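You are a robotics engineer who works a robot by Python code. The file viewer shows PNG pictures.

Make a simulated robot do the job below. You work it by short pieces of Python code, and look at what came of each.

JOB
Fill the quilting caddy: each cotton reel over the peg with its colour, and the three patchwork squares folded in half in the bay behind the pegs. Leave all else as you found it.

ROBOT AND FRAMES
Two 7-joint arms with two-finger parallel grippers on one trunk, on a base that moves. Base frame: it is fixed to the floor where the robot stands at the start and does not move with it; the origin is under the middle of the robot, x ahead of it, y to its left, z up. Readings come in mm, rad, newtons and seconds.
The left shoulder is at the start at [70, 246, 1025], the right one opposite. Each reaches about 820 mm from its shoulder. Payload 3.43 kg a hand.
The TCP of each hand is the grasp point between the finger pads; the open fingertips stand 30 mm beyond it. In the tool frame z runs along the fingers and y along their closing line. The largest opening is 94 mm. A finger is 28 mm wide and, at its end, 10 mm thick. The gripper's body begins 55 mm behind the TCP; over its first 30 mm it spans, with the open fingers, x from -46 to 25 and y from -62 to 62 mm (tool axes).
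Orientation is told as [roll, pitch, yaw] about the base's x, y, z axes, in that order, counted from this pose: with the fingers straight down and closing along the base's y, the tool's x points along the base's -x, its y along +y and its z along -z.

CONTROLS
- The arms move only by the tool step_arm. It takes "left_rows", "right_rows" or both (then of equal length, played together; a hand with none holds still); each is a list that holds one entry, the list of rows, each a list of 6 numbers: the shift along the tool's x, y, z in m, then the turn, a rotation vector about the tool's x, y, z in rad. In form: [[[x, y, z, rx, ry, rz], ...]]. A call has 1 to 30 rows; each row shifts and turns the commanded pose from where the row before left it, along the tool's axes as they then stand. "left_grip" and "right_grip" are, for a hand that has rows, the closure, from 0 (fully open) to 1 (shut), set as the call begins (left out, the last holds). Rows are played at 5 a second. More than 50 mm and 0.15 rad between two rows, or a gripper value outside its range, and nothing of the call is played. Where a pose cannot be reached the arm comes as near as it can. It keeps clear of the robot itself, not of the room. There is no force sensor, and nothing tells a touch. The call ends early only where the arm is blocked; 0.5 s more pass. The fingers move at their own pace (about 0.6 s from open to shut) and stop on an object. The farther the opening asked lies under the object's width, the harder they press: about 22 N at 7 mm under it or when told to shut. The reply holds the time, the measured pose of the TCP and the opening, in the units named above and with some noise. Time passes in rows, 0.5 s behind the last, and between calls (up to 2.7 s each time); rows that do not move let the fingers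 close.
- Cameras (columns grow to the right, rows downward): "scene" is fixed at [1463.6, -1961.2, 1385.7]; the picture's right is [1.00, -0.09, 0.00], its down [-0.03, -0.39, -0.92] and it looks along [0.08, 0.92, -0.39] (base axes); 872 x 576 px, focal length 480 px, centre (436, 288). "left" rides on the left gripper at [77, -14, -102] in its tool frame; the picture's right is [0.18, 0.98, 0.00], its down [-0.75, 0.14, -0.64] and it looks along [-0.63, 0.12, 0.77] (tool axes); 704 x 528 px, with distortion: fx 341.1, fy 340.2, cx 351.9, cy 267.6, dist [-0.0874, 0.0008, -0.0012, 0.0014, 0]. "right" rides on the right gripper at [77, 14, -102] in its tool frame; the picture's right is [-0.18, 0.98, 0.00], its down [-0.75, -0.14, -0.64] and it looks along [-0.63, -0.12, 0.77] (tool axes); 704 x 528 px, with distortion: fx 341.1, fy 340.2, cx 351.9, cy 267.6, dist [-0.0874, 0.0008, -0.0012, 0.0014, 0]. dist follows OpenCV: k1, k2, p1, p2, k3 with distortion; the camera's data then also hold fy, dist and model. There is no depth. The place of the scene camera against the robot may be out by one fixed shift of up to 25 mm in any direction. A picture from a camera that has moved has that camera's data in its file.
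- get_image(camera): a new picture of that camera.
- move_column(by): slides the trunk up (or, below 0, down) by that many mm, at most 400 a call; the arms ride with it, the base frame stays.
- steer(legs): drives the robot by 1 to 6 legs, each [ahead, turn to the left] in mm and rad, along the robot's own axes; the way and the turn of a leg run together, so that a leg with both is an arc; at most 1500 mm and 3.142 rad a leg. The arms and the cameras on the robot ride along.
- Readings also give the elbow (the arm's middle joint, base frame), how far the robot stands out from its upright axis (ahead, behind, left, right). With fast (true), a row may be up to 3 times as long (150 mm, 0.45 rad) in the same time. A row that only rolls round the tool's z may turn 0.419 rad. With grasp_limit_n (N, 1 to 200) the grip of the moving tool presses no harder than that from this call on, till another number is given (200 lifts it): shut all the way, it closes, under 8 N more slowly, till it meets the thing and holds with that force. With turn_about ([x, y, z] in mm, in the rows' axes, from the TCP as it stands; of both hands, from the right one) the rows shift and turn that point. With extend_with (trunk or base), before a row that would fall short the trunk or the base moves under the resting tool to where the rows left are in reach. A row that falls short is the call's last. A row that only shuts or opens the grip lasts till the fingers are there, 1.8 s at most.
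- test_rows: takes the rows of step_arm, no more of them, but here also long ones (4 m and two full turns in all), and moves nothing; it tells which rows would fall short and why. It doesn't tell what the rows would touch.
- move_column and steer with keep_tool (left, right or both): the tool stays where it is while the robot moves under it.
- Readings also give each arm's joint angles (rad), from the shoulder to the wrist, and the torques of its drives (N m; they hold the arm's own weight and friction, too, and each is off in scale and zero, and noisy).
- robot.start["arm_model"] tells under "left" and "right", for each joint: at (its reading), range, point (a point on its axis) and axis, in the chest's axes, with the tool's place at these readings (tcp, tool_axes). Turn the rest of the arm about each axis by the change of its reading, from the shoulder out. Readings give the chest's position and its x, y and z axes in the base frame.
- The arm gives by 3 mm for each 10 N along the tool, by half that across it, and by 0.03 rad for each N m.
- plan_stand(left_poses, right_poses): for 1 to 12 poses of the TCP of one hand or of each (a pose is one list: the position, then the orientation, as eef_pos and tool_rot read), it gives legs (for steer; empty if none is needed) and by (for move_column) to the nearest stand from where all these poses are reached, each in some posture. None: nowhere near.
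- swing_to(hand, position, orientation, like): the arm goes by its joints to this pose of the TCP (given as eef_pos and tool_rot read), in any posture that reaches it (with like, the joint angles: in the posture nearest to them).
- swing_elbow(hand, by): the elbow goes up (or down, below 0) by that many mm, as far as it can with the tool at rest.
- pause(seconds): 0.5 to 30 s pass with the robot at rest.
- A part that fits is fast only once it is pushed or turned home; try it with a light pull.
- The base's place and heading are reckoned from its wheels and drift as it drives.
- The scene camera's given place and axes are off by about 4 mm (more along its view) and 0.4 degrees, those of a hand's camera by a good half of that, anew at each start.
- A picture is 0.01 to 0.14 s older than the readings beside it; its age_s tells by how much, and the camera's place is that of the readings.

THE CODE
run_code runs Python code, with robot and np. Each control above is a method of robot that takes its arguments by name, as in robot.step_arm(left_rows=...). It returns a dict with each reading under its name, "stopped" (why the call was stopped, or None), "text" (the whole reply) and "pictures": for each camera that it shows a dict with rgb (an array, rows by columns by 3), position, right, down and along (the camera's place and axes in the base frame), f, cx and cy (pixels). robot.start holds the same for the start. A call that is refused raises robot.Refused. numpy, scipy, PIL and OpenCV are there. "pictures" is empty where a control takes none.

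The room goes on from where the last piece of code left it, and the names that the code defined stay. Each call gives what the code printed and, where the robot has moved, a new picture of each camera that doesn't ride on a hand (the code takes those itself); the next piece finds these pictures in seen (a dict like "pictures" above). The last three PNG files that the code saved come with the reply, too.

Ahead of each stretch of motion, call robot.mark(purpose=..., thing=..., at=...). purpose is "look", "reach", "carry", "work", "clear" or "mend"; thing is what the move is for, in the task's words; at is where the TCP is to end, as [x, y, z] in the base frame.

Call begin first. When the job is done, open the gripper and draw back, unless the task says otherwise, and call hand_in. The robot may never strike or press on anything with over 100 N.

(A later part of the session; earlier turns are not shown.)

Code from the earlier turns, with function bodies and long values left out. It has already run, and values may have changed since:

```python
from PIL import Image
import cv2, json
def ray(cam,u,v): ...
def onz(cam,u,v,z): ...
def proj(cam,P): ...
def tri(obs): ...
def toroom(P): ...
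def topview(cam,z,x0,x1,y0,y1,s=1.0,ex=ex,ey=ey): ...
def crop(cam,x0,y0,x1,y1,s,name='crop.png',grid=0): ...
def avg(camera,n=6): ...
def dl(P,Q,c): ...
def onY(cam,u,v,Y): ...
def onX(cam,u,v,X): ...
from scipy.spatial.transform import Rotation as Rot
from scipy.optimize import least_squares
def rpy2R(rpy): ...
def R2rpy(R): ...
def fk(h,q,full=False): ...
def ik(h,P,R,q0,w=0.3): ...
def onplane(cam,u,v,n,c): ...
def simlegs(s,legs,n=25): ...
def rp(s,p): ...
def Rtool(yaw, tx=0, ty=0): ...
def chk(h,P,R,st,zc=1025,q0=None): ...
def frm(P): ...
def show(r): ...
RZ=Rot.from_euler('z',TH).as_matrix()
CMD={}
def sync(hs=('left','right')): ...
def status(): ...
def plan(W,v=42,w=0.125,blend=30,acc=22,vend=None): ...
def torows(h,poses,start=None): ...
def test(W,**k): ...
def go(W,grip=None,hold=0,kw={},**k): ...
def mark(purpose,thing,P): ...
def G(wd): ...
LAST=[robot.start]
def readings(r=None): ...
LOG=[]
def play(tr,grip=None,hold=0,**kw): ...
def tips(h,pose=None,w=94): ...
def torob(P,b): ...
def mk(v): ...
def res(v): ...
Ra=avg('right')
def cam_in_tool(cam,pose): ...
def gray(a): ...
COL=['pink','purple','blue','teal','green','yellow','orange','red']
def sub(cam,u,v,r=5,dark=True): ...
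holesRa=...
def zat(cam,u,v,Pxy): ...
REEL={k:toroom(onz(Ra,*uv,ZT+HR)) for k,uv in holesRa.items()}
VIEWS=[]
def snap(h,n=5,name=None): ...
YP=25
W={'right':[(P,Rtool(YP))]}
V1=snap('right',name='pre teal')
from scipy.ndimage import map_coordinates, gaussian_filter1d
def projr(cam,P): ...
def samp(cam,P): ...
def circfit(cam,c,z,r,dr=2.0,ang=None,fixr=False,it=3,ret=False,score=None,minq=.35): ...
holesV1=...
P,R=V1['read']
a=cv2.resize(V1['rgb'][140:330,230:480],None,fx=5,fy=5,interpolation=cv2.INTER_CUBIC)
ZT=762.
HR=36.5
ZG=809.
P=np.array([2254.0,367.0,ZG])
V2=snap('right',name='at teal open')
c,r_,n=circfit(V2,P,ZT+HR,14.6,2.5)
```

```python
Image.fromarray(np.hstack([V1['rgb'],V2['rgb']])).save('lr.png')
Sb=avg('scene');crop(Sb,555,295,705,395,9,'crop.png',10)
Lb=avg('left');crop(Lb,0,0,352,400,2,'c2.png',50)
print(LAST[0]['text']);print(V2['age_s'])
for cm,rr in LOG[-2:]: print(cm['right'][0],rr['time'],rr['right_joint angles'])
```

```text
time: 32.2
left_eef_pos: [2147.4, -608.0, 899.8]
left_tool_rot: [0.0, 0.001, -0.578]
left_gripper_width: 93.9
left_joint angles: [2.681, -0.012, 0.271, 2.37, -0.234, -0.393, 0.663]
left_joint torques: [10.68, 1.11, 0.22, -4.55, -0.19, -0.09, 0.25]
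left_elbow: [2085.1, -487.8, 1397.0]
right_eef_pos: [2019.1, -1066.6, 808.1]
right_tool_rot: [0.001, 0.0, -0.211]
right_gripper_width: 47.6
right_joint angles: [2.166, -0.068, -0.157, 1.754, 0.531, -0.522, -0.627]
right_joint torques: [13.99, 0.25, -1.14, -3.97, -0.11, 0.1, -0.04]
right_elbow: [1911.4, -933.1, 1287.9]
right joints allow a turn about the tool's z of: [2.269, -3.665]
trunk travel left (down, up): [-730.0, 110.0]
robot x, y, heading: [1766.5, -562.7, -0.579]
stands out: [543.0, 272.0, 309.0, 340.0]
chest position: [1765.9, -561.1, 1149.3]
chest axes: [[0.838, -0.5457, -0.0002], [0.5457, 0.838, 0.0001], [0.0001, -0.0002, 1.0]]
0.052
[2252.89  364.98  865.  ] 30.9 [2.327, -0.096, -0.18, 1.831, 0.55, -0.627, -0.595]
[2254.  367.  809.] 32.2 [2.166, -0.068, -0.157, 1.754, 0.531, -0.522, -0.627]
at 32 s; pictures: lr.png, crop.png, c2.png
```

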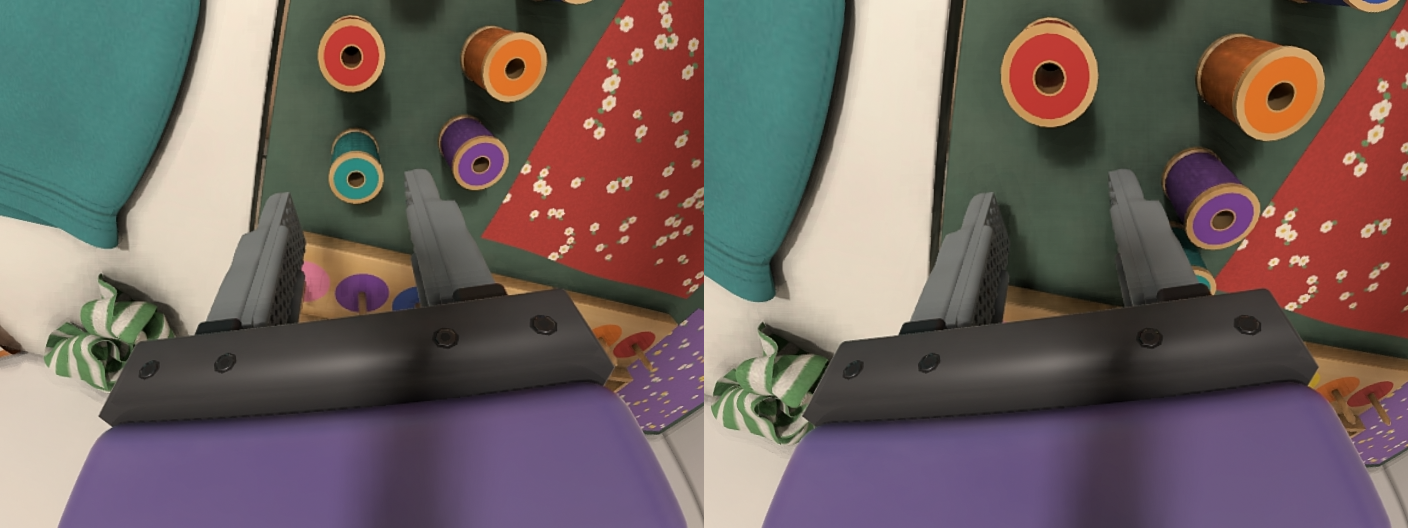

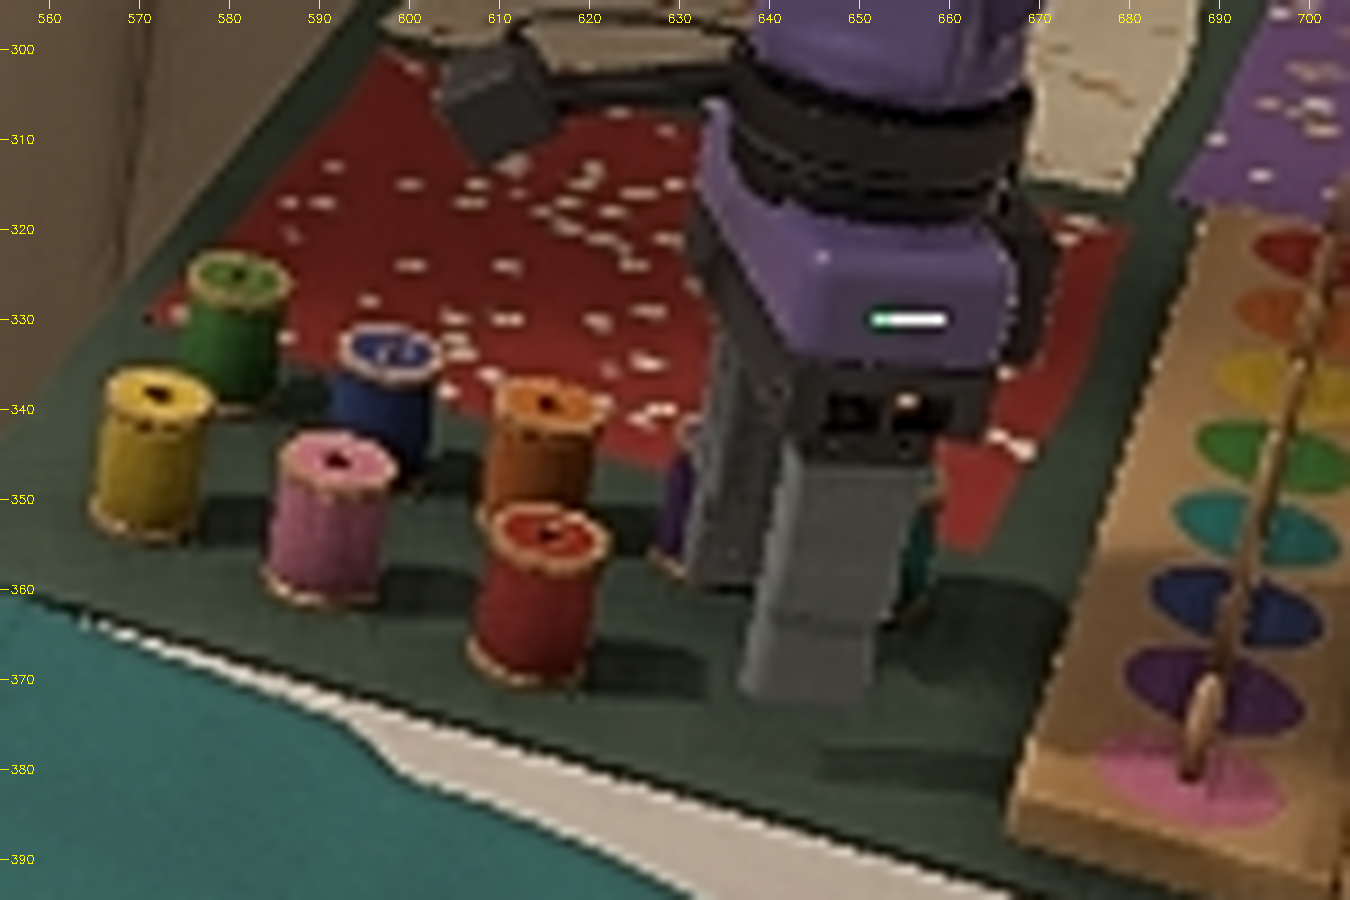

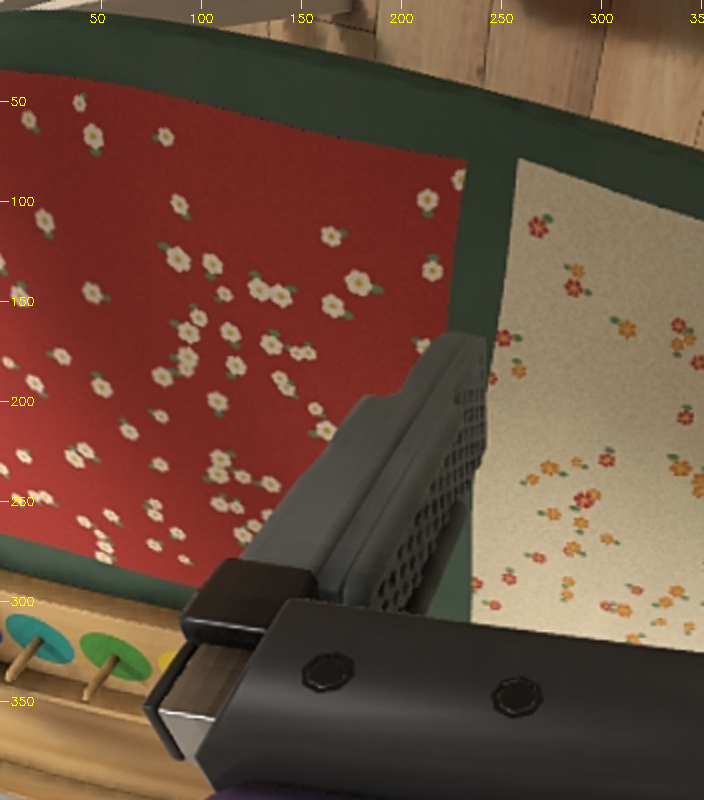

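```python
for k in ('red','orange','purple'):
    c1=circfit(V1,REEL[k]+[-1,2,0],ZT+HR,14.6,2.5);c2=circfit(V2,c1[0],ZT+HR,14.6,2.0);print(k,c1,c2)
pts=[(491,267),(499,268.5),(506,273.5),(510.5,281),(511.5,287),(510,293)]
E=np.array([toroom(onz(V2,u,v,ZT+HR))[:2] for u,v in pts])
s=least_squares(lambda c:np.linalg.norm(E-c,axis=1)-14.6,[2262,420]);print(s.x,s.fun)
Image.fromarray(np.hstack([topview(V1,ZT+HR,2150,2320,320,480,4),topview(V2,ZT+HR,2150,2320,320,480,4)])).save('tv.png')
```

```text
red (array([2196.72,  349.68]), 14.61, 83) (array([2195.77,  350.62]), 14.47, 83)
orange (array([2181.49,  421.72]), 14.6, 76) (array([2180.62,  421.98]), 14.39, 74)
purple (array([2228.05,  427.7 ]), 14.62, 70) (array([2226.76,  427.95]), 14.42, 78)
[2265.96  431.57] [ 0.16  0.2  -0.25 -0.31  0.04  0.31]
at 32 s; pictures: tv.png
```

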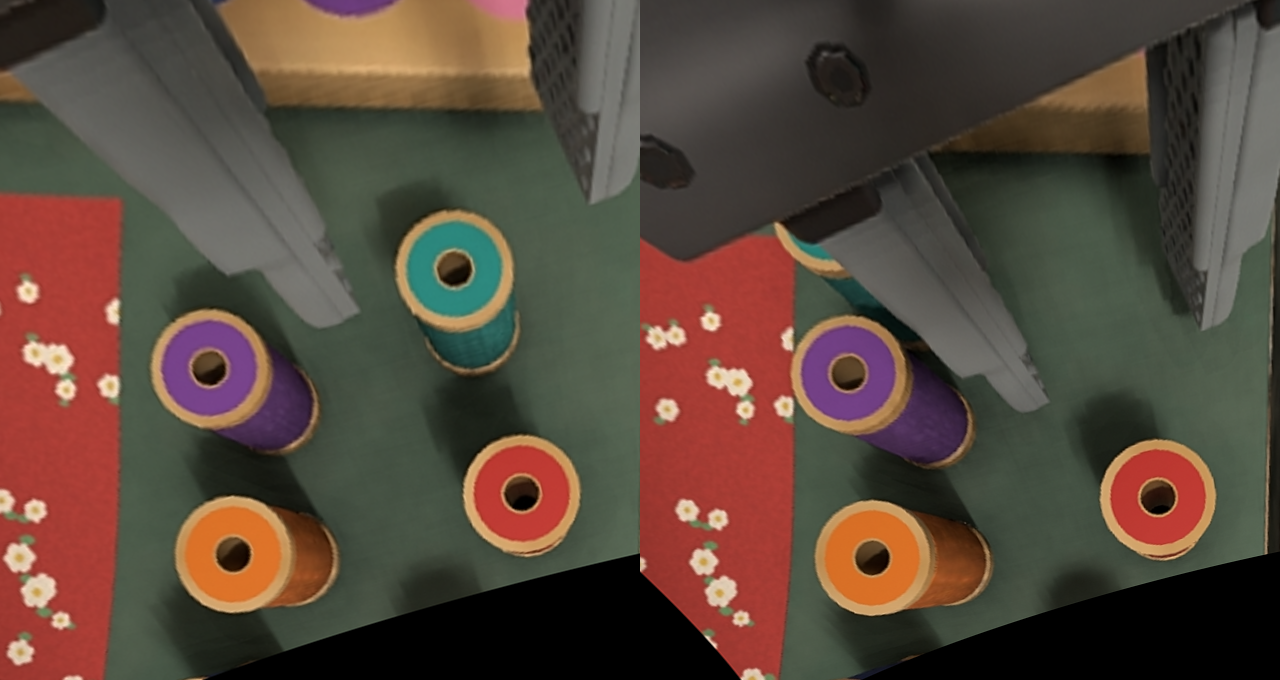

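```python
P0=CMD['right'][0];P=np.array([2268.,433,846])
mark('mend','teal cotton reel (it has shifted)',[2268,433,ZG])
go({'right':[(P0+[0,0,39],Rtool(YP)),(P,Rtool(2))]},v=30,blend=10);status()
V3=snap('right',name='pre teal 2')
for k,c0 in (('teal',P),('purple',[2228,428]),('orange',[2181,422])): print(k,circfit(V3,c0,ZT+HR,14.6,3))
crop(V3,0,0,704,400,2,'crop.png',50)
```

```text
left: P [2079.42  810.48  899.7 ] rpy [-0.    0.06  3.98] w 93.9 elbow [1956.  868. 1397.] q [ 2.68 -0.01  0.27  2.37 -0.24 -0.39  0.66] | err [ 0.06 -0.08 -0.3 ] rot [0. 0. 0.]
right: P [2267.15  434.27  844.1 ] rpy [-0.23  0.17  2.03] w 47.6 elbow [2066.  463. 1306.] q [ 2.24 -0.26 -0.12  1.72  0.65 -0.67 -0.08] | err [-0.85  1.27 -1.9 ] rot [-0.24  0.16  0.04]
base [1748.36  616.77] 3.93 zc 1150.8
teal (array([2267.35,  431.71]), 14.67, 80)
purple (array([2226.86,  427.41]), 14.66, 89)
orange (array([2180.28,  421.47]), 14.62, 36)
at 34 s; pictures: scene, crop.png
```

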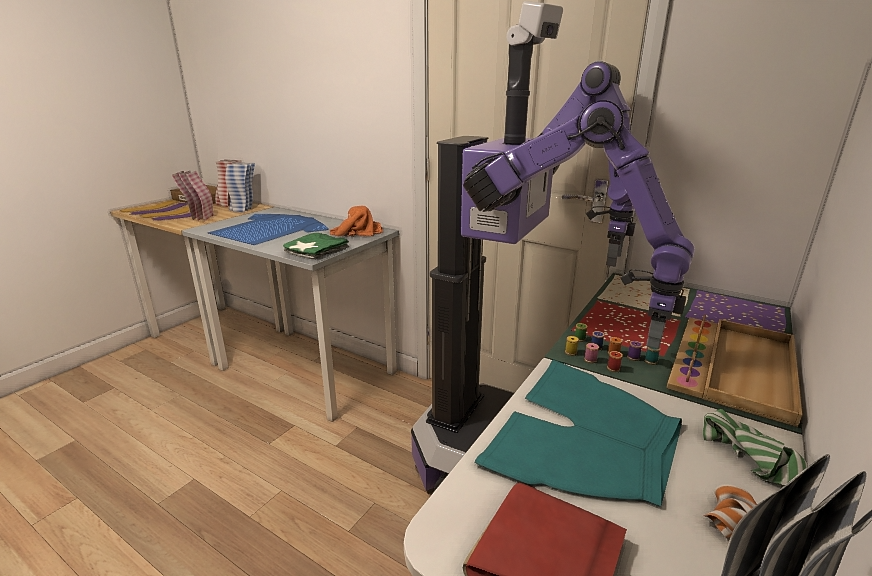

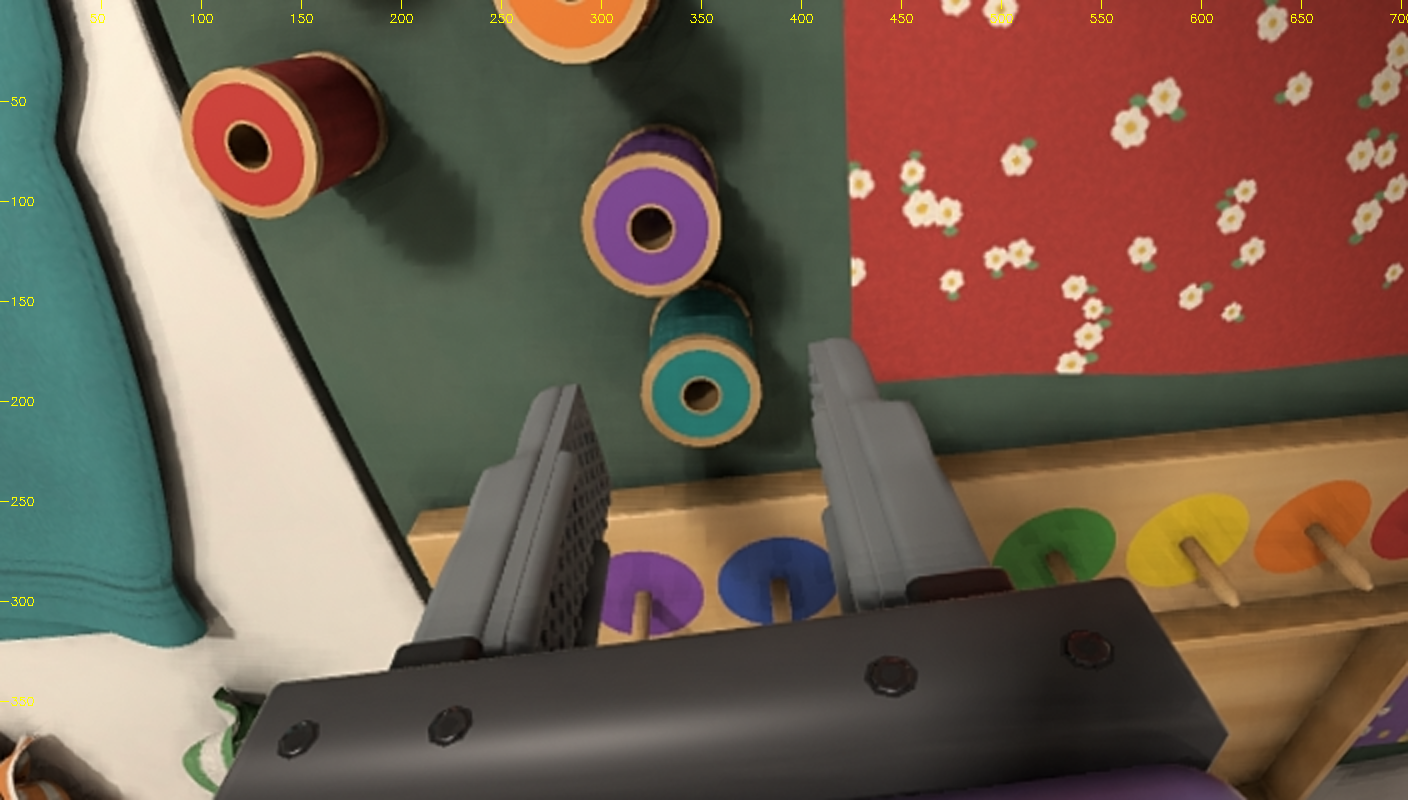

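```python
P=np.array([2268.7,432.7,ZG])
mark('reach','teal cotton reel',P)
go({'right':[(P,Rtool(2))]},v=22)
V4=snap('right',name='at teal 2 open')
def colat(cam,c,z,r=8.5):
    a=np.radians(np.arange(0,360,20));return np.nanmedian(samp(cam,np.c_[c[0]+r*np.cos(a),c[1]+r*np.sin(a),np.full(len(a),z)]),0)
c,r_,n=circfit(V4,P,ZT+HR,14.6,2.5);col=colat(V4,c,ZT+HR);print(c,r_,n,col)
if n>55 and col[1]>col[0]+40:
    play({'right':[CMD['right']]},grip={'right':1.0});status()
    V5=snap('right',name='teal held');print(circfit(V5,P,ZT+HR,14.6,2.5))
    a=np.hstack([V4['rgb'][130:340,250:460],V5['rgb'][130:340,250:460]]);Image.fromarray(cv2.resize(a,None,fx=4,fy=4,interpolation=cv2.INTER_CUBIC)).save('crop.png')
else: crop(V4,0,0,704,400,2,'crop.png',50)
```

```text
[2269.71  431.81] 14.64 70 [ 37.47 110.91 102.86]
left: P [2079.42  810.48  899.8 ] rpy [-0.    0.06  3.98] w 93.9 elbow [1953.  869. 1396.] q [ 2.68 -0.01  0.27  2.37 -0.23 -0.39  0.67] | err [ 0.06 -0.08 -0.2 ] rot [0. 0. 0.]
right: P [2267.76  433.47  807.5 ] rpy [-0.23  0.17  2.03] w 27.3 elbow [2084.  454. 1279.] q [ 2.14 -0.21 -0.09  1.67  0.54 -0.58 -0.04] | err [-0.94  0.77 -1.5 ] rot [-0.24  0.16  0.04]
base [1748.36  616.77] 3.93 zc 1150.0
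(array([2269.32,  432.87]), 15.44, 49)
at 36 s; pictures: scene, crop.png
```

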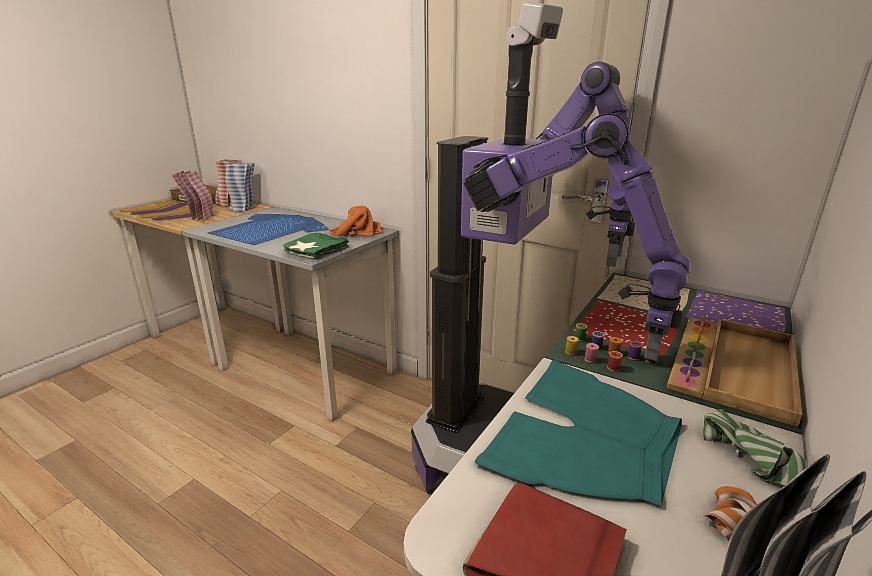

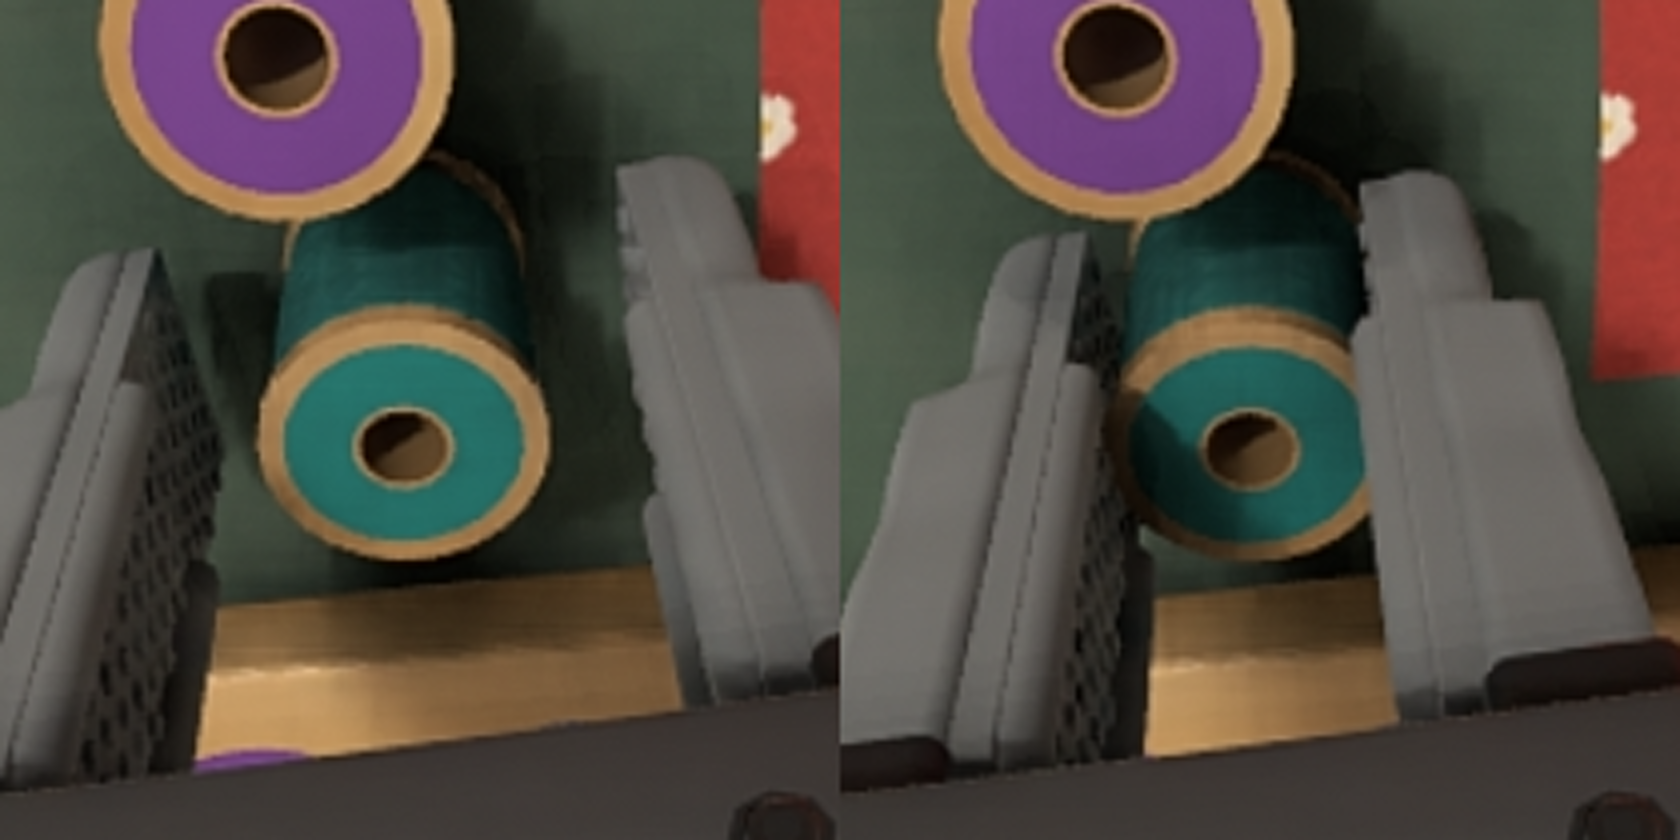

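```python
ZB=776.5
for k,y in (('purple',397),('blue',444),('green',538),('yellow',585),('orange',633)): print(k,circfit(V3,[2354+(y-397)*.022,y],ZB,20.3,3.5))
YH=65
P0=CMD['right'][0];H=np.array([2356.5,491.5,866])
W={'right':[(P0+[0,0,52],Rtool(14)),(H,Rtool(YH))]};test(W)
mark('carry','teal cotton reel',[H[0],H[1],824])
go(W,v=35,w=.14,blend=15);status()
V6=snap('right',name='hover teal');crop(V6,0,0,704,400,2,'crop.png',50)
```

```text
purple (array([2354.09,  397.64]), 21.15, 59)
blue (array([2354.99,  445.15]), 21.05, 64)
green (array([2356.38,  539.82]), 20.95, 57)
yellow (array([2357.34,  586.8 ]), 21.02, 80)
orange (array([2358.09,  633.69]), 20.91, 72)
11 rows; every row is in reach
left: P [2079.42  810.48  899.7 ] rpy [-0.    0.06  3.98] w 93.9 elbow [1952.  867. 1396.] q [ 2.68 -0.01  0.27  2.37 -0.23 -0.39  0.67] | err [ 0.06 -0.08 -0.3 ] rot [0. 0. 0.]
right: P [2356.78  492.15  866.2 ] rpy [ 0.29  0.11 64.72] w 27.3 elbow [2097.  434. 1260.] q [ 2.07 -0.13  0.07  1.24  0.26 -0.97 -0.66] | err [0.28 0.65 0.2 ] rot [ 0.02  0.31 -0.28]
base [1748.36  616.77] 3.93 zc 1149.7
at 38 s; pictures: scene, crop.png
```

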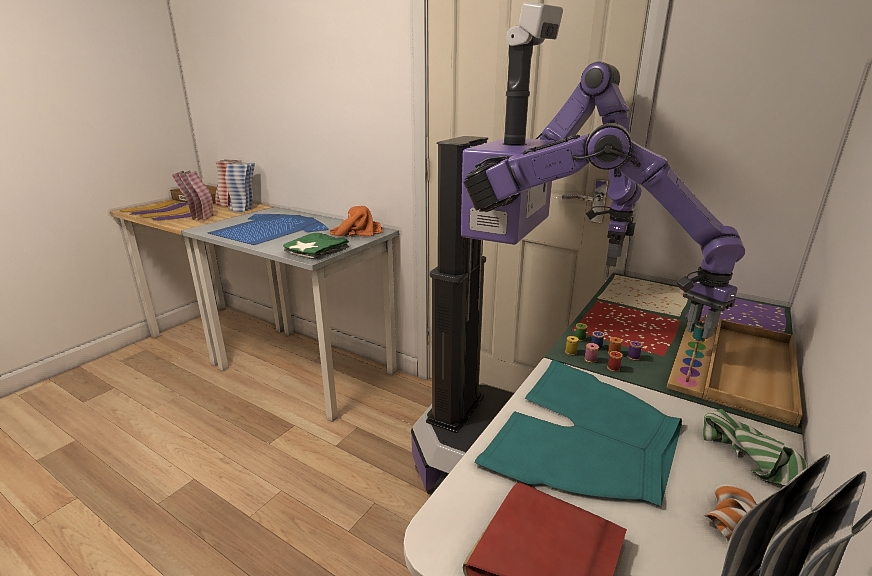

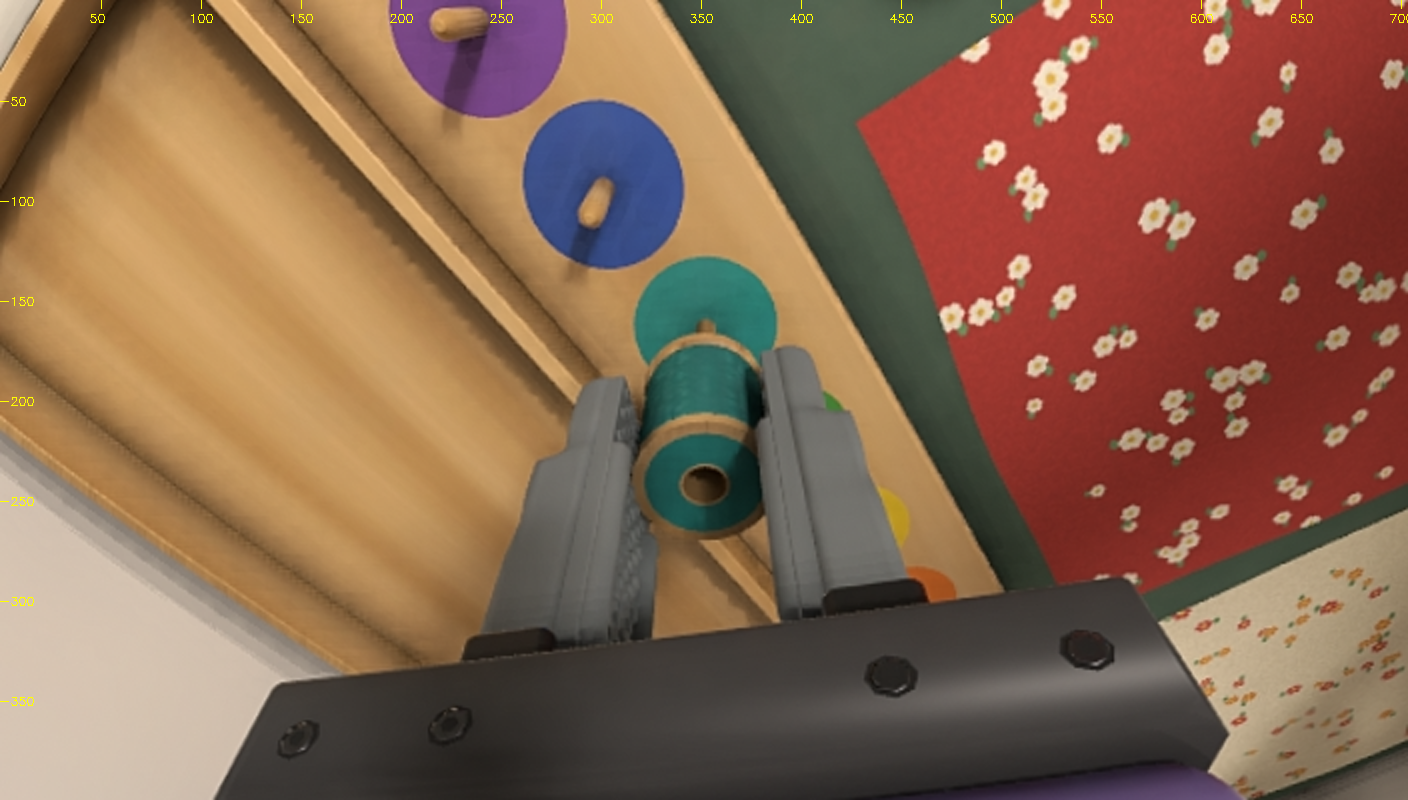

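```python
def flowers(cam,z=763.,box=(2060,2310,455,720),s=3):
    x0,x1,y0,y1=box;A=topview(cam,z,x0,x1,y0,y1,s).astype(np.float32)
    red=(A[...,0]>1.8*A[...,1])&(A[...,0]>50)
    m=((A[...,1]>0.68*A[...,0])&(A[...,0]>A[...,1])&(A[...,0]>0.95*cv2.medianBlur(A[...,0].astype(np.uint8),41))&(A[...,0]>90)).astype(np.uint8)
    n,lab,st,ce=cv2.connectedComponentsWithStats(m);out=[]
    for i in range(1,n):
        x,y,w,h,a=st[i]
        if not(12*s*s<a<110*s*s) or max(w,h)>1.3*min(w,h) or x<5 or y<5: continue
        ring=cv2.dilate((lab==i).astype(np.uint8),np.ones((15,15),np.uint8)).astype(bool)&(lab!=i)
        if red[ring].mean()<.55: continue
        out.append([x1-ce[i][1]/s,y1-ce[i][0]/s,z])
    return np.array(out).reshape(-1,3)
def RC(cam): return RZ.T@np.c_[cam['right'],cam['down'],cam['along']]
def norm_xy(cam,P):
    d=(np.atleast_2d(P)-RZ.T@cam['position'])@RC(cam);return d/d[:,2:3]
print(circfit(V1,[2196.7,349.7],ZT+HR,11.7,1.2),circfit(V3,[2267.3,431.7],ZT+HR,11.7,1.2))
PEG0={k:np.array([2353.2+i*.85,350.3+47.25*i]) for i,k in enumerate(COL)}
RE0=dict(red=[2196.3,350],orange=[2180.8,421.6],purple=[2227.3,427.5],pink=[2138.5,358.5],blue=[2135.5,429])
OBS=[]   # (view index, kind, key, normalized rays)
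def observe(cam,reels,pegs):
    out=[]
    for k,c0 in reels.items():
        uv=projr(cam,[c0[0],c0[1],ZT+HR])[0]
        if not(5<uv[0]<699 and 5<uv[1]<290): continue
        try: c,r,E=circfit(cam,c0,ZT+HR,11.7,2.0,ret=True)
        except Exception: continue
        if len(E)>45 and abs(r-11.7)<.5: out.append(('reel',k,norm_xy(cam,E)))
    for k,c0 in pegs.items():
        uv=projr(cam,[c0[0],c0[1],ZB])[0]
        if not(0<uv[0]<704 and -10<uv[1]<340): continue
        try: c,r,E=circfit(cam,c0,ZB,21.0,2.6,ret=True)
        except Exception: continue
        if len(E)>=40 and abs(r-21)<.6: out.append(('disc',k,norm_xy(cam,E)))
    return out
BV=[Ra,V1,V2,V3,V4,V6];FL=[]
for i,cam in enumerate(BV):
    re=dict(RE0)
    if cam is Ra or cam is V1: re['tealA']=[2252.5,365.3]
    if cam is V3 or cam is V4: re['tealB']=[2268.3,431.8]
    ob=observe(cam,re,PEG0);F=flowers(cam)
    for p in F:
        d=[np.linalg.norm(p[:2]-q[:2]) for q in FL]
        if d and min(d)<3.5: j=int(np.argmin(d))
        else: FL.append(p);j=len(FL)-1
        ob.append(('fl',j,norm_xy(cam,p)))
    print(cam['name'],[(a,b,len(c)) for a,b,c in ob if a!='fl'],len(F))
    OBS+=[(i,)+o_ for o_ in ob]
for c in BV+[V5]:
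    t,C=cam_in_tool(c,c['read']);t2,_=cam_in_tool(c,c['cmd']);print(c['name'],t,t2,np.round(C[:,2],4))
```

```text
(array([2196.73,  349.68]), 12.0, 90) (array([2267.45,  431.72]), 11.97, 90)
Ra [('reel', 'blue', 76), ('reel', 'tealA', 90), ('disc', 'pink', 85), ('disc', 'purple', 73), ('disc', 'blue', 84), ('disc', 'yellow', 75), ('disc', 'orange', 80), ('disc', 'red', 80)] 46
pre teal [('reel', 'red', 90), ('reel', 'orange', 90), ('reel', 'purple', 90), ('reel', 'tealA', 90), ('disc', 'pink', 63), ('disc', 'purple', 83), ('disc', 'orange', 40)] 35
at teal open [('reel', 'red', 90), ('reel', 'orange', 90), ('reel', 'purple', 90)] 20
pre teal 2 [('reel', 'red', 90), ('reel', 'purple', 90), ('reel', 'tealB', 90), ('disc', 'purple', 63), ('disc', 'blue', 66), ('disc', 'green', 58), ('disc', 'yellow', 85), ('disc', 'orange', 78)] 19
at teal 2 open [('reel', 'red', 90), ('reel', 'purple', 90), ('reel', 'tealB', 90), ('disc', 'yellow', 83), ('disc', 'orange', 46)] 16
hover teal [('disc', 'purple', 51), ('disc', 'blue', 90), ('disc', 'teal', 59)] 39
Ra [  79.24   12.26 -101.29] [  79.24   12.26 -101.29] [-0.63 -0.12  0.77]
pre teal [  78.46   13.55 -103.35] [  78.79   14.36 -102.8 ] [-0.63 -0.12  0.77]
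at teal open [  78.91   15.21 -102.38] [  79.01   15.4  -101.5 ] [-0.63 -0.12  0.77]
pre teal 2 [  78.32   13.25 -103.42] [  78.82   14.91 -101.7 ] [-0.63 -0.12  0.77]
at teal 2 open [  76.32   13.35 -101.95] [  77.08   14.74 -100.7 ] [-0.63 -0.12  0.77]
hover teal [  80.51   14.19 -101.77] [  79.53   14.1  -102.2 ] [-0.63 -0.12  0.77]
teal held [  76.32   13.55 -101.93] [  76.94   14.72 -100.6 ] [-0.63 -0.12  0.76]
at 38 s; pictures: none, as the robot has not moved
```

```python
def observe(cam,reels,pegs):
    out=[]
    for k,c0 in reels.items():
        uv=projr(cam,[c0[0],c0[1],ZT+HR])[0]
        if not(5<uv[0]<699 and 5<uv[1]<290): continue
        try: c,r,E=circfit(cam,c0,ZT+HR,12.0,1.7,ret=True,it=4)
        except Exception: continue
        if len(E)>45 and abs(r-12)<.5: out.append(('reel',k,norm_xy(cam,E)))
    for k,c0 in pegs.items():
        uv=projr(cam,[c0[0],c0[1],ZB])[0]
        if not(0<uv[0]<704 and -10<uv[1]<340): continue
        try: c,r,E=circfit(cam,c0,ZB,21.0,2.6,ret=True)
        except Exception: continue
        if len(E)>=50 and abs(r-21)<.6: out.append(('disc',k,norm_xy(cam,E)))
    return out
OBS=[o_ for o_ in OBS if o_[1]=='fl']
for i,cam in enumerate(BV):
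    re=dict(RE0)
    if cam is Ra: re={k:toroom(onz(Ra,*uv,ZT+HR)) for k,uv in holesRa.items()};re['tealA']=re.pop('teal')
    if cam is V1: re['tealA']=[2252.8,365.5]
    if cam is V3 or cam is V4: re['tealB']=[2268.3,431.8]
    OBS+=[(i,)+o_ for o_ in observe(cam,re,PEG0)]
from collections import Counter
cnt=Counter(o_[2] for o_ in OBS if o_[1]=='fl');OB=[o_ for o_ in OBS if o_[1]!='fl' or cnt[o_[2]]>1]
fids=sorted({o_[2] for o_ in OB if o_[1]=='fl'});rids=sorted({o_[2] for o_ in OB if o_[1]=='reel'});print(len(fids),rids)
MT=np.array([78.6,13.7,-102.4])
def prior(cam):
    P,R=cam['read'];return .5*(RZ.T@cam['position'])+.5*(P+R@MT),RC(cam)
PR=[prior(c) for c in BV];nv=len(BV)
R00=dict(RE0,tealA=[2252.5,365.3],tealB=[2268.3,431.8])
x0=np.r_[np.zeros(6+6*nv),763,798.5,12,776.5,21,2353.2,350.3,.018,47.25,np.ravel([R00[k] for k in rids]),np.ravel([FL[j][:2] for j in fids])]
def unpack(x):
    m=x[:6];cams=[]
    for i in range(nv):
        d=x[6+6*i:12+6*i];P,C=PR[i];Rt=BV[i]['read'][1]
        cams.append((P+d[:3]+Rt@m[:3],Rot.from_rotvec((d[3:]+Rt@m[3:])/1000).as_matrix()@C))
    g=x[6+6*nv:15+6*nv];k=15+6*nv
    return m,cams,g,dict(zip(rids,x[k:k+2*len(rids)].reshape(-1,2))),dict(zip(fids,x[k+2*len(rids):].reshape(-1,2)))
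def pegxy(g,k): return g[5:7]+COL.index(k)*g[8]*np.array([np.sin(g[7]),np.cos(g[7])])
def hit(P,C,N,z): D=N@C.T;t=(z-P[2])/D[:,2];return P[:2]+D[:,:2]*t[:,None],t
def resid(x):
    m,cams,g,RE,FF=unpack(x);out=[m[:3]/2.3,m[3:]/4]
    d=x[6:6+6*nv].reshape(nv,6);out+=[(d[:,:3]/.8).ravel(),(d[:,3:]/1.2).ravel()]
    for i,kind,k,N in OB:
        P,C=cams[i]
        if kind=='fl':
            E,t=hit(P,C,N,g[0]);e=(E[0]-FF[k])/t[0]*341/.35;out.append(e/np.sqrt(1+(e@e)/6)**.8)
        else:
            z,r,c=(g[1],g[2],RE[k]) if kind=='reel' else (g[3],g[4],pegxy(g,k))
            E,t=hit(P,C,N,z);out.append((np.linalg.norm(E-c,axis=1)-r)/t*341/.8)
    return np.concatenate(out)
sol=least_squares(resid,x0,x_scale='jac');m,cams,g,RE,FF=unpack(sol.x)
print('rms',np.sqrt(np.mean(sol.fun**2)),'mount',m,'\ng',g,np.degrees(g[7]));print(sol.x[6:6+6*nv].reshape(nv,6));print(RE)
cov=np.linalg.inv(sol.jac.T@sol.jac);sd=np.sqrt(np.diag(cov));print('sd mount',sd[:6],'g',sd[6+6*nv:15+6*nv])
def mkcam(cam,P,C):
    q=dict(cam);q['position']=RZ@P;C=RZ@C;q['right'],q['down'],q['along']=C[:,0],C[:,1],C[:,2];return q
CV=[mkcam(c,*pc) for c,pc in zip(BV,cams)]
for c,cc in zip(BV,CV): print(c['name'],cam_in_tool(cc,c['read'])[0],cam_in_tool(cc,c['cmd'])[0])
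```

```text
39 ['blue', 'orange', 'pink', 'purple', 'red', 'tealA', 'tealB']
rms 0.2615051544095925 mount [-1.01  0.05  0.01 -3.51 -0.07 -0.9 ] 
g [ 759.73  799.27   11.89  777.47   20.89 2353.24  352.3     0.02   46.95] 1.1335934007580797
[[-0.43  0.66  0.19 -1.16 -0.84  0.16]
 [ 0.07 -0.16 -0.27  0.36 -0.01  0.06]
 [ 0.27 -0.26  0.67  0.5   0.42 -0.66]
 [ 0.78 -0.39 -0.12  1.1  -0.18  0.75]
 [-0.46 -0.04 -0.25  0.23  0.98 -0.18]
 [-0.22  0.19 -0.22 -0.32 -0.7  -0.05]]
{'blue': array([2136.74,  430.83]), 'orange': array([2182.04,  422.2 ]), 'pink': array([2139.93,  360.5 ]), 'purple': array([2228.28,  428.17]), 'red': array([2197.2 ,  350.62]), 'tealA': array([2252.72,  367.4 ]), 'tealB': array([2268.39,  432.58])}
sd mount [0.93 0.93 2.3  0.79 0.93 3.37] g [2.41 2.38 0.04 2.4  0.06 1.07 1.05 0.   0.14]
Ra [  78.29   13.72 -102.03] [  78.29   13.72 -102.03]
pre teal [  77.52   13.5  -102.6 ] [  77.85   14.31 -102.05]
at teal open [  77.6    14.16 -103.05] [  77.7    14.35 -102.17]
pre teal 2 [  76.68   13.12 -102.79] [  77.18   14.78 -101.06]
at teal 2 open [  76.91   13.56 -101.92] [  77.67   14.95 -100.66]
hover teal [  78.46   14.28 -101.86] [  77.48   14.18 -102.29]
at 38 s; pictures: none, as the robot has not moved
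```

```python
ZR,RL,ZB,RD=g[1],g[2],g[3],g[4];PEG={k:pegxy(g,k) for k in COL};print(PEG)
MOUNT=m.copy()
def overlay(cam,circles,box,s,name='crop.png',pts=()):
    x0,y0,x1,y1=box;a=cv2.resize(cam['rgb'][y0:y1,x0:x1],None,fx=s,fy=s,interpolation=cv2.INTER_CUBIC)
    for c,z,r,col in circles:
        t=np.radians(np.arange(0,360,6));uv=(projr(cam,np.c_[c[0]+r*np.cos(t),c[1]+r*np.sin(t),np.full(len(t),z)])-[x0,y0]+.5)*s
        for p in uv: cv2.circle(a,(int(p[0]),int(p[1])),1,col,-1)
    for p in pts:
        uv=(projr(cam,p)[0]-[x0,y0]+.5)*s;cv2.circle(a,(int(uv[0]),int(uv[1])),2,(255,0,0),-1)
    if name: Image.fromarray(a).save(name)
    return a
overlay(CV[2],[(RE[k],z,14.5,col) for k in ('orange','purple') for z,col in ((ZR,(255,255,255)),(759,(0,255,255)),(763,(255,0,0)))],(450,20,630,260),5,'c2.png')
c6=CV[5]
def heldfit(cam,guess,z0,r=None):
    r=r or RL
    c,rr,E=circfit(cam,guess,z0,r,2.0,ret=True,it=4);o=RZ.T@cam['position'];k=r/rr
    return o+(np.r_[c,z0]-o)*k,np.r_[c,z0],len(E)
c5=mkcam(V5,*cams[4]);print('V5',heldfit(c5,RE['tealB'],ZR))
dz=cams[5][0][2]-cams[4][0][2];h6=heldfit(c6,CMD['right'][0],ZR+dz);print('V6',h6,'peg',PEG['teal'])
hp=h6[1]
overlay(c6,[(hp,hp[2],RL,(255,255,255)),(hp,hp[2]-40,14.5,(0,255,255)),(hp,hp[2]-36.5,14.5,(255,0,0)),(PEG['teal'],ZB,RD,(255,255,255)),(PEG['teal'],ZB,2.9,(255,255,255)),(PEG['blue'],ZB,2.9,(255,255,255))],(270,70,420,280),5,pts=[np.r_[PEG['blue'],ZB+h] for h in (25,30,35)])
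```

```text
{'pink': array([2353.24,  352.3 ]), 'purple': array([2354.17,  399.24]), 'blue': array([2355.1 ,  446.18]), 'teal': array([2356.03,  493.12]), 'green': array([2356.95,  540.06]), 'yellow': array([2357.88,  587.  ]), 'orange': array([2358.81,  633.94]), 'red': array([2359.74,  680.88])}
V5 (array([2268.53,  433.16,  799.59]), array([2268.76,  433.13,  799.27]), 59)
V6 (array([2356.17,  491.62,  858.  ]), array([2356.21,  491.68,  857.9 ]), 75) peg [2356.03  493.12]
at 38 s; pictures: c2.png, crop.png
```

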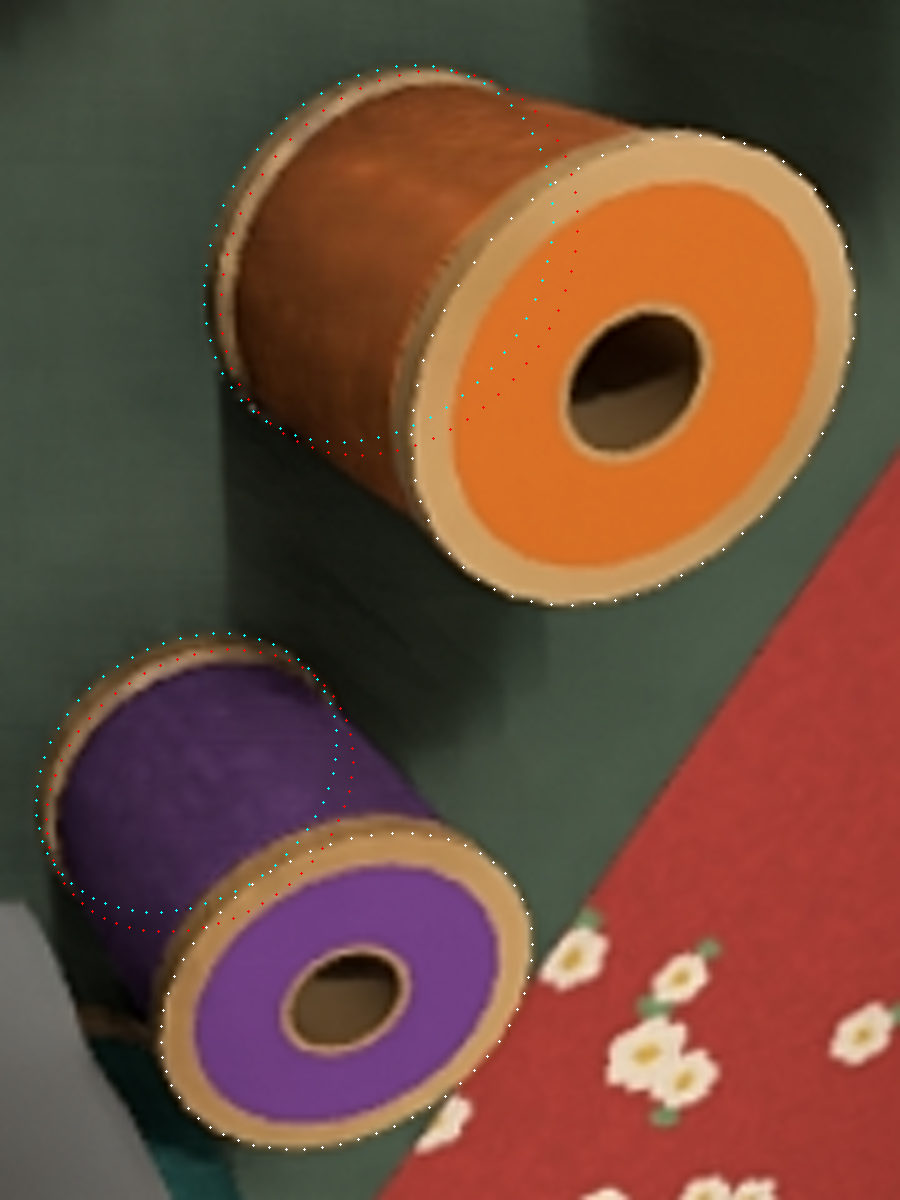

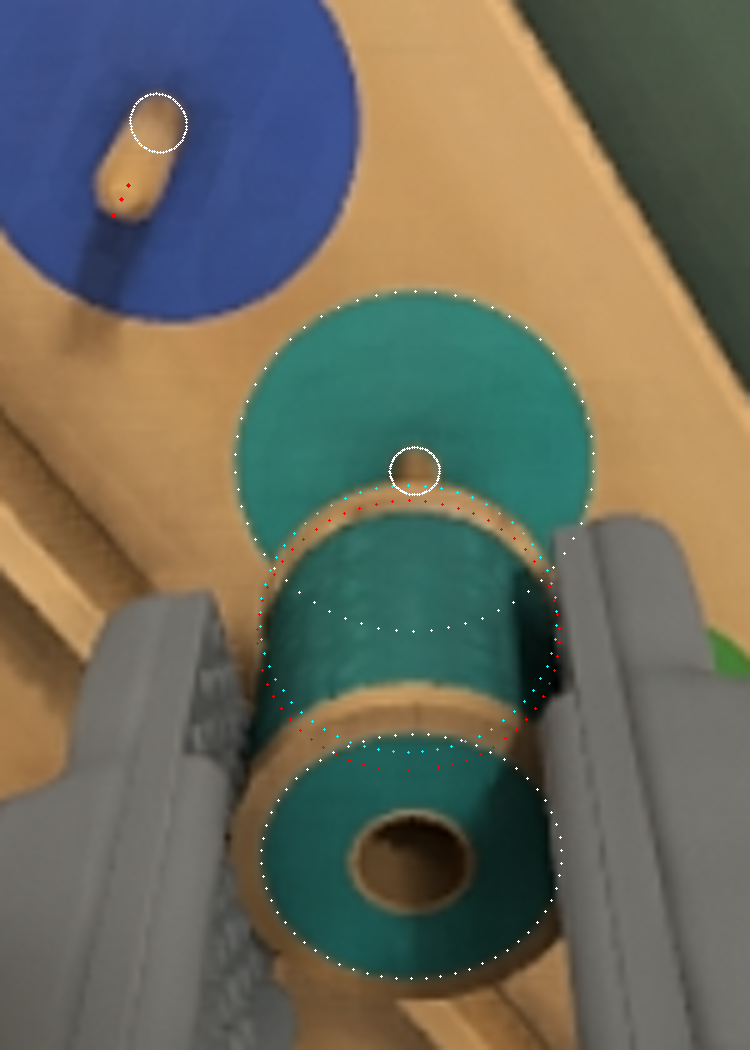

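```python
def locate(cam,extra=True,verbose=True):
    """camera pose from the discs (and flowers) it sees"""
    P,C=prior(cam);Rt=cam['read'][1];P=P+Rt@MOUNT[:3];C=Rot.from_rotvec(Rt@MOUNT[3:]/1000).as_matrix()@C
    c0=mkcam(cam,P,C);ob=[]
    for k,p in PEG.items():
        uv=projr(c0,np.r_[p,ZB])[0]
        if not(0<uv[0]<704 and -25<uv[1]<300): continue
        try: c,r,E=circfit(c0,p,ZB,RD,2.8,ret=True,it=4)
        except Exception: continue
        if len(E)>=28 and abs(r-RD)<.5 and np.linalg.norm(c-p)<3.5: ob.append(('disc',k,norm_xy(c0,E)))
    if extra:
        F=np.array(list(FF.values()))
        for p in flowers(c0,ZC):
            d=np.linalg.norm(F-p[:2],axis=1)
            if d.min()<3.5: ob.append(('fl',F[d.argmin()],norm_xy(c0,p)))
    def f(x):
        P1=P+x[:3];C1=Rot.from_rotvec(x[3:]/1000).as_matrix()@C;out=[x[:3]/1.0,x[3:]/1.3]
        for kind,k,N in ob:
            if kind=='fl': E,t=hit(P1,C1,N,ZC);out.append((E[0]-k)/t[0]*341/.6)
            else: E,t=hit(P1,C1,N,ZB);out.append((np.linalg.norm(E-PEG[k],axis=1)-RD)/t*341/.7)
        return np.concatenate(out)
    s=least_squares(f,np.zeros(6),loss='soft_l1')
    if verbose: print('locate',[(k,len(N)) for a,k,N in ob if a=='disc'],sum(a=='fl' for a,_,_ in ob),'fl; d',s.x,'rms',np.sqrt(np.mean(s.fun**2)).round(2))
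    return mkcam(cam,P+s.x[:3],Rot.from_rotvec(s.x[3:]/1000).as_matrix()@C)
ZC=g[0];ZT=759.2;HR=ZR-ZT
H=CMD['right'][0]+[0,1.7,0]
mark('carry','teal cotton reel',[H[0],H[1],825.5])
go({'right':[(H-[0,0,4],Rtool(YH)),(H-[0,0,21],Rtool(YH))]},v=7,blend=2);status()
V7=snap('right',name='teal half');c7=locate(V7)
dz=(c7['position']-c6['position'])[2];h7=heldfit(c7,CMD['right'][0],hp[2]+dz);print(dz,h7,PEG['teal'])
print(projr(c6,h6[1]),projr(c7,h7[1]))
hp7=h7[1]
overlay(c7,[(hp7,hp7[2],RL,(255,255,255)),(hp7,hp7[2]-40,14.5,(0,255,255)),(PEG['teal'],ZB,RD,(255,255,255))],(270,70,420,280),5)
```

```text
left: P [2079.5   810.54  899.7 ] rpy [-0.    0.06  3.98] w 93.9 elbow [1952.  867. 1396.] q [ 2.68 -0.01  0.27  2.37 -0.23 -0.39  0.67] | err [ 0.14 -0.02 -0.3 ] rot [0. 0. 0.]
right: P [2357.5   493.19  844.1 ] rpy [ 0.17  0.06 65.29] w 27.3 elbow [2106.  436. 1245.] q [ 2.01 -0.13  0.07  1.2   0.25 -0.94 -0.67] | err [ 1.   -0.01 -0.9 ] rot [0.02 0.18 0.29]
base [1748.36  616.77] 3.93 zc 1149.7
locate [('purple', 48), ('blue', 90), ('teal', 64)] 29 fl; d [-0.19  0.39  0.58 -0.28  1.69 -1.91] rms 0.28
-21.206641926274642 (array([2356.63,  493.52,  836.84]), array([2356.69,  493.61,  836.69]), 75) [2356.03  493.12]
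[[351.86 242.15]] [[351.85 242.12]]
at 39 s; pictures: scene, crop.png
```

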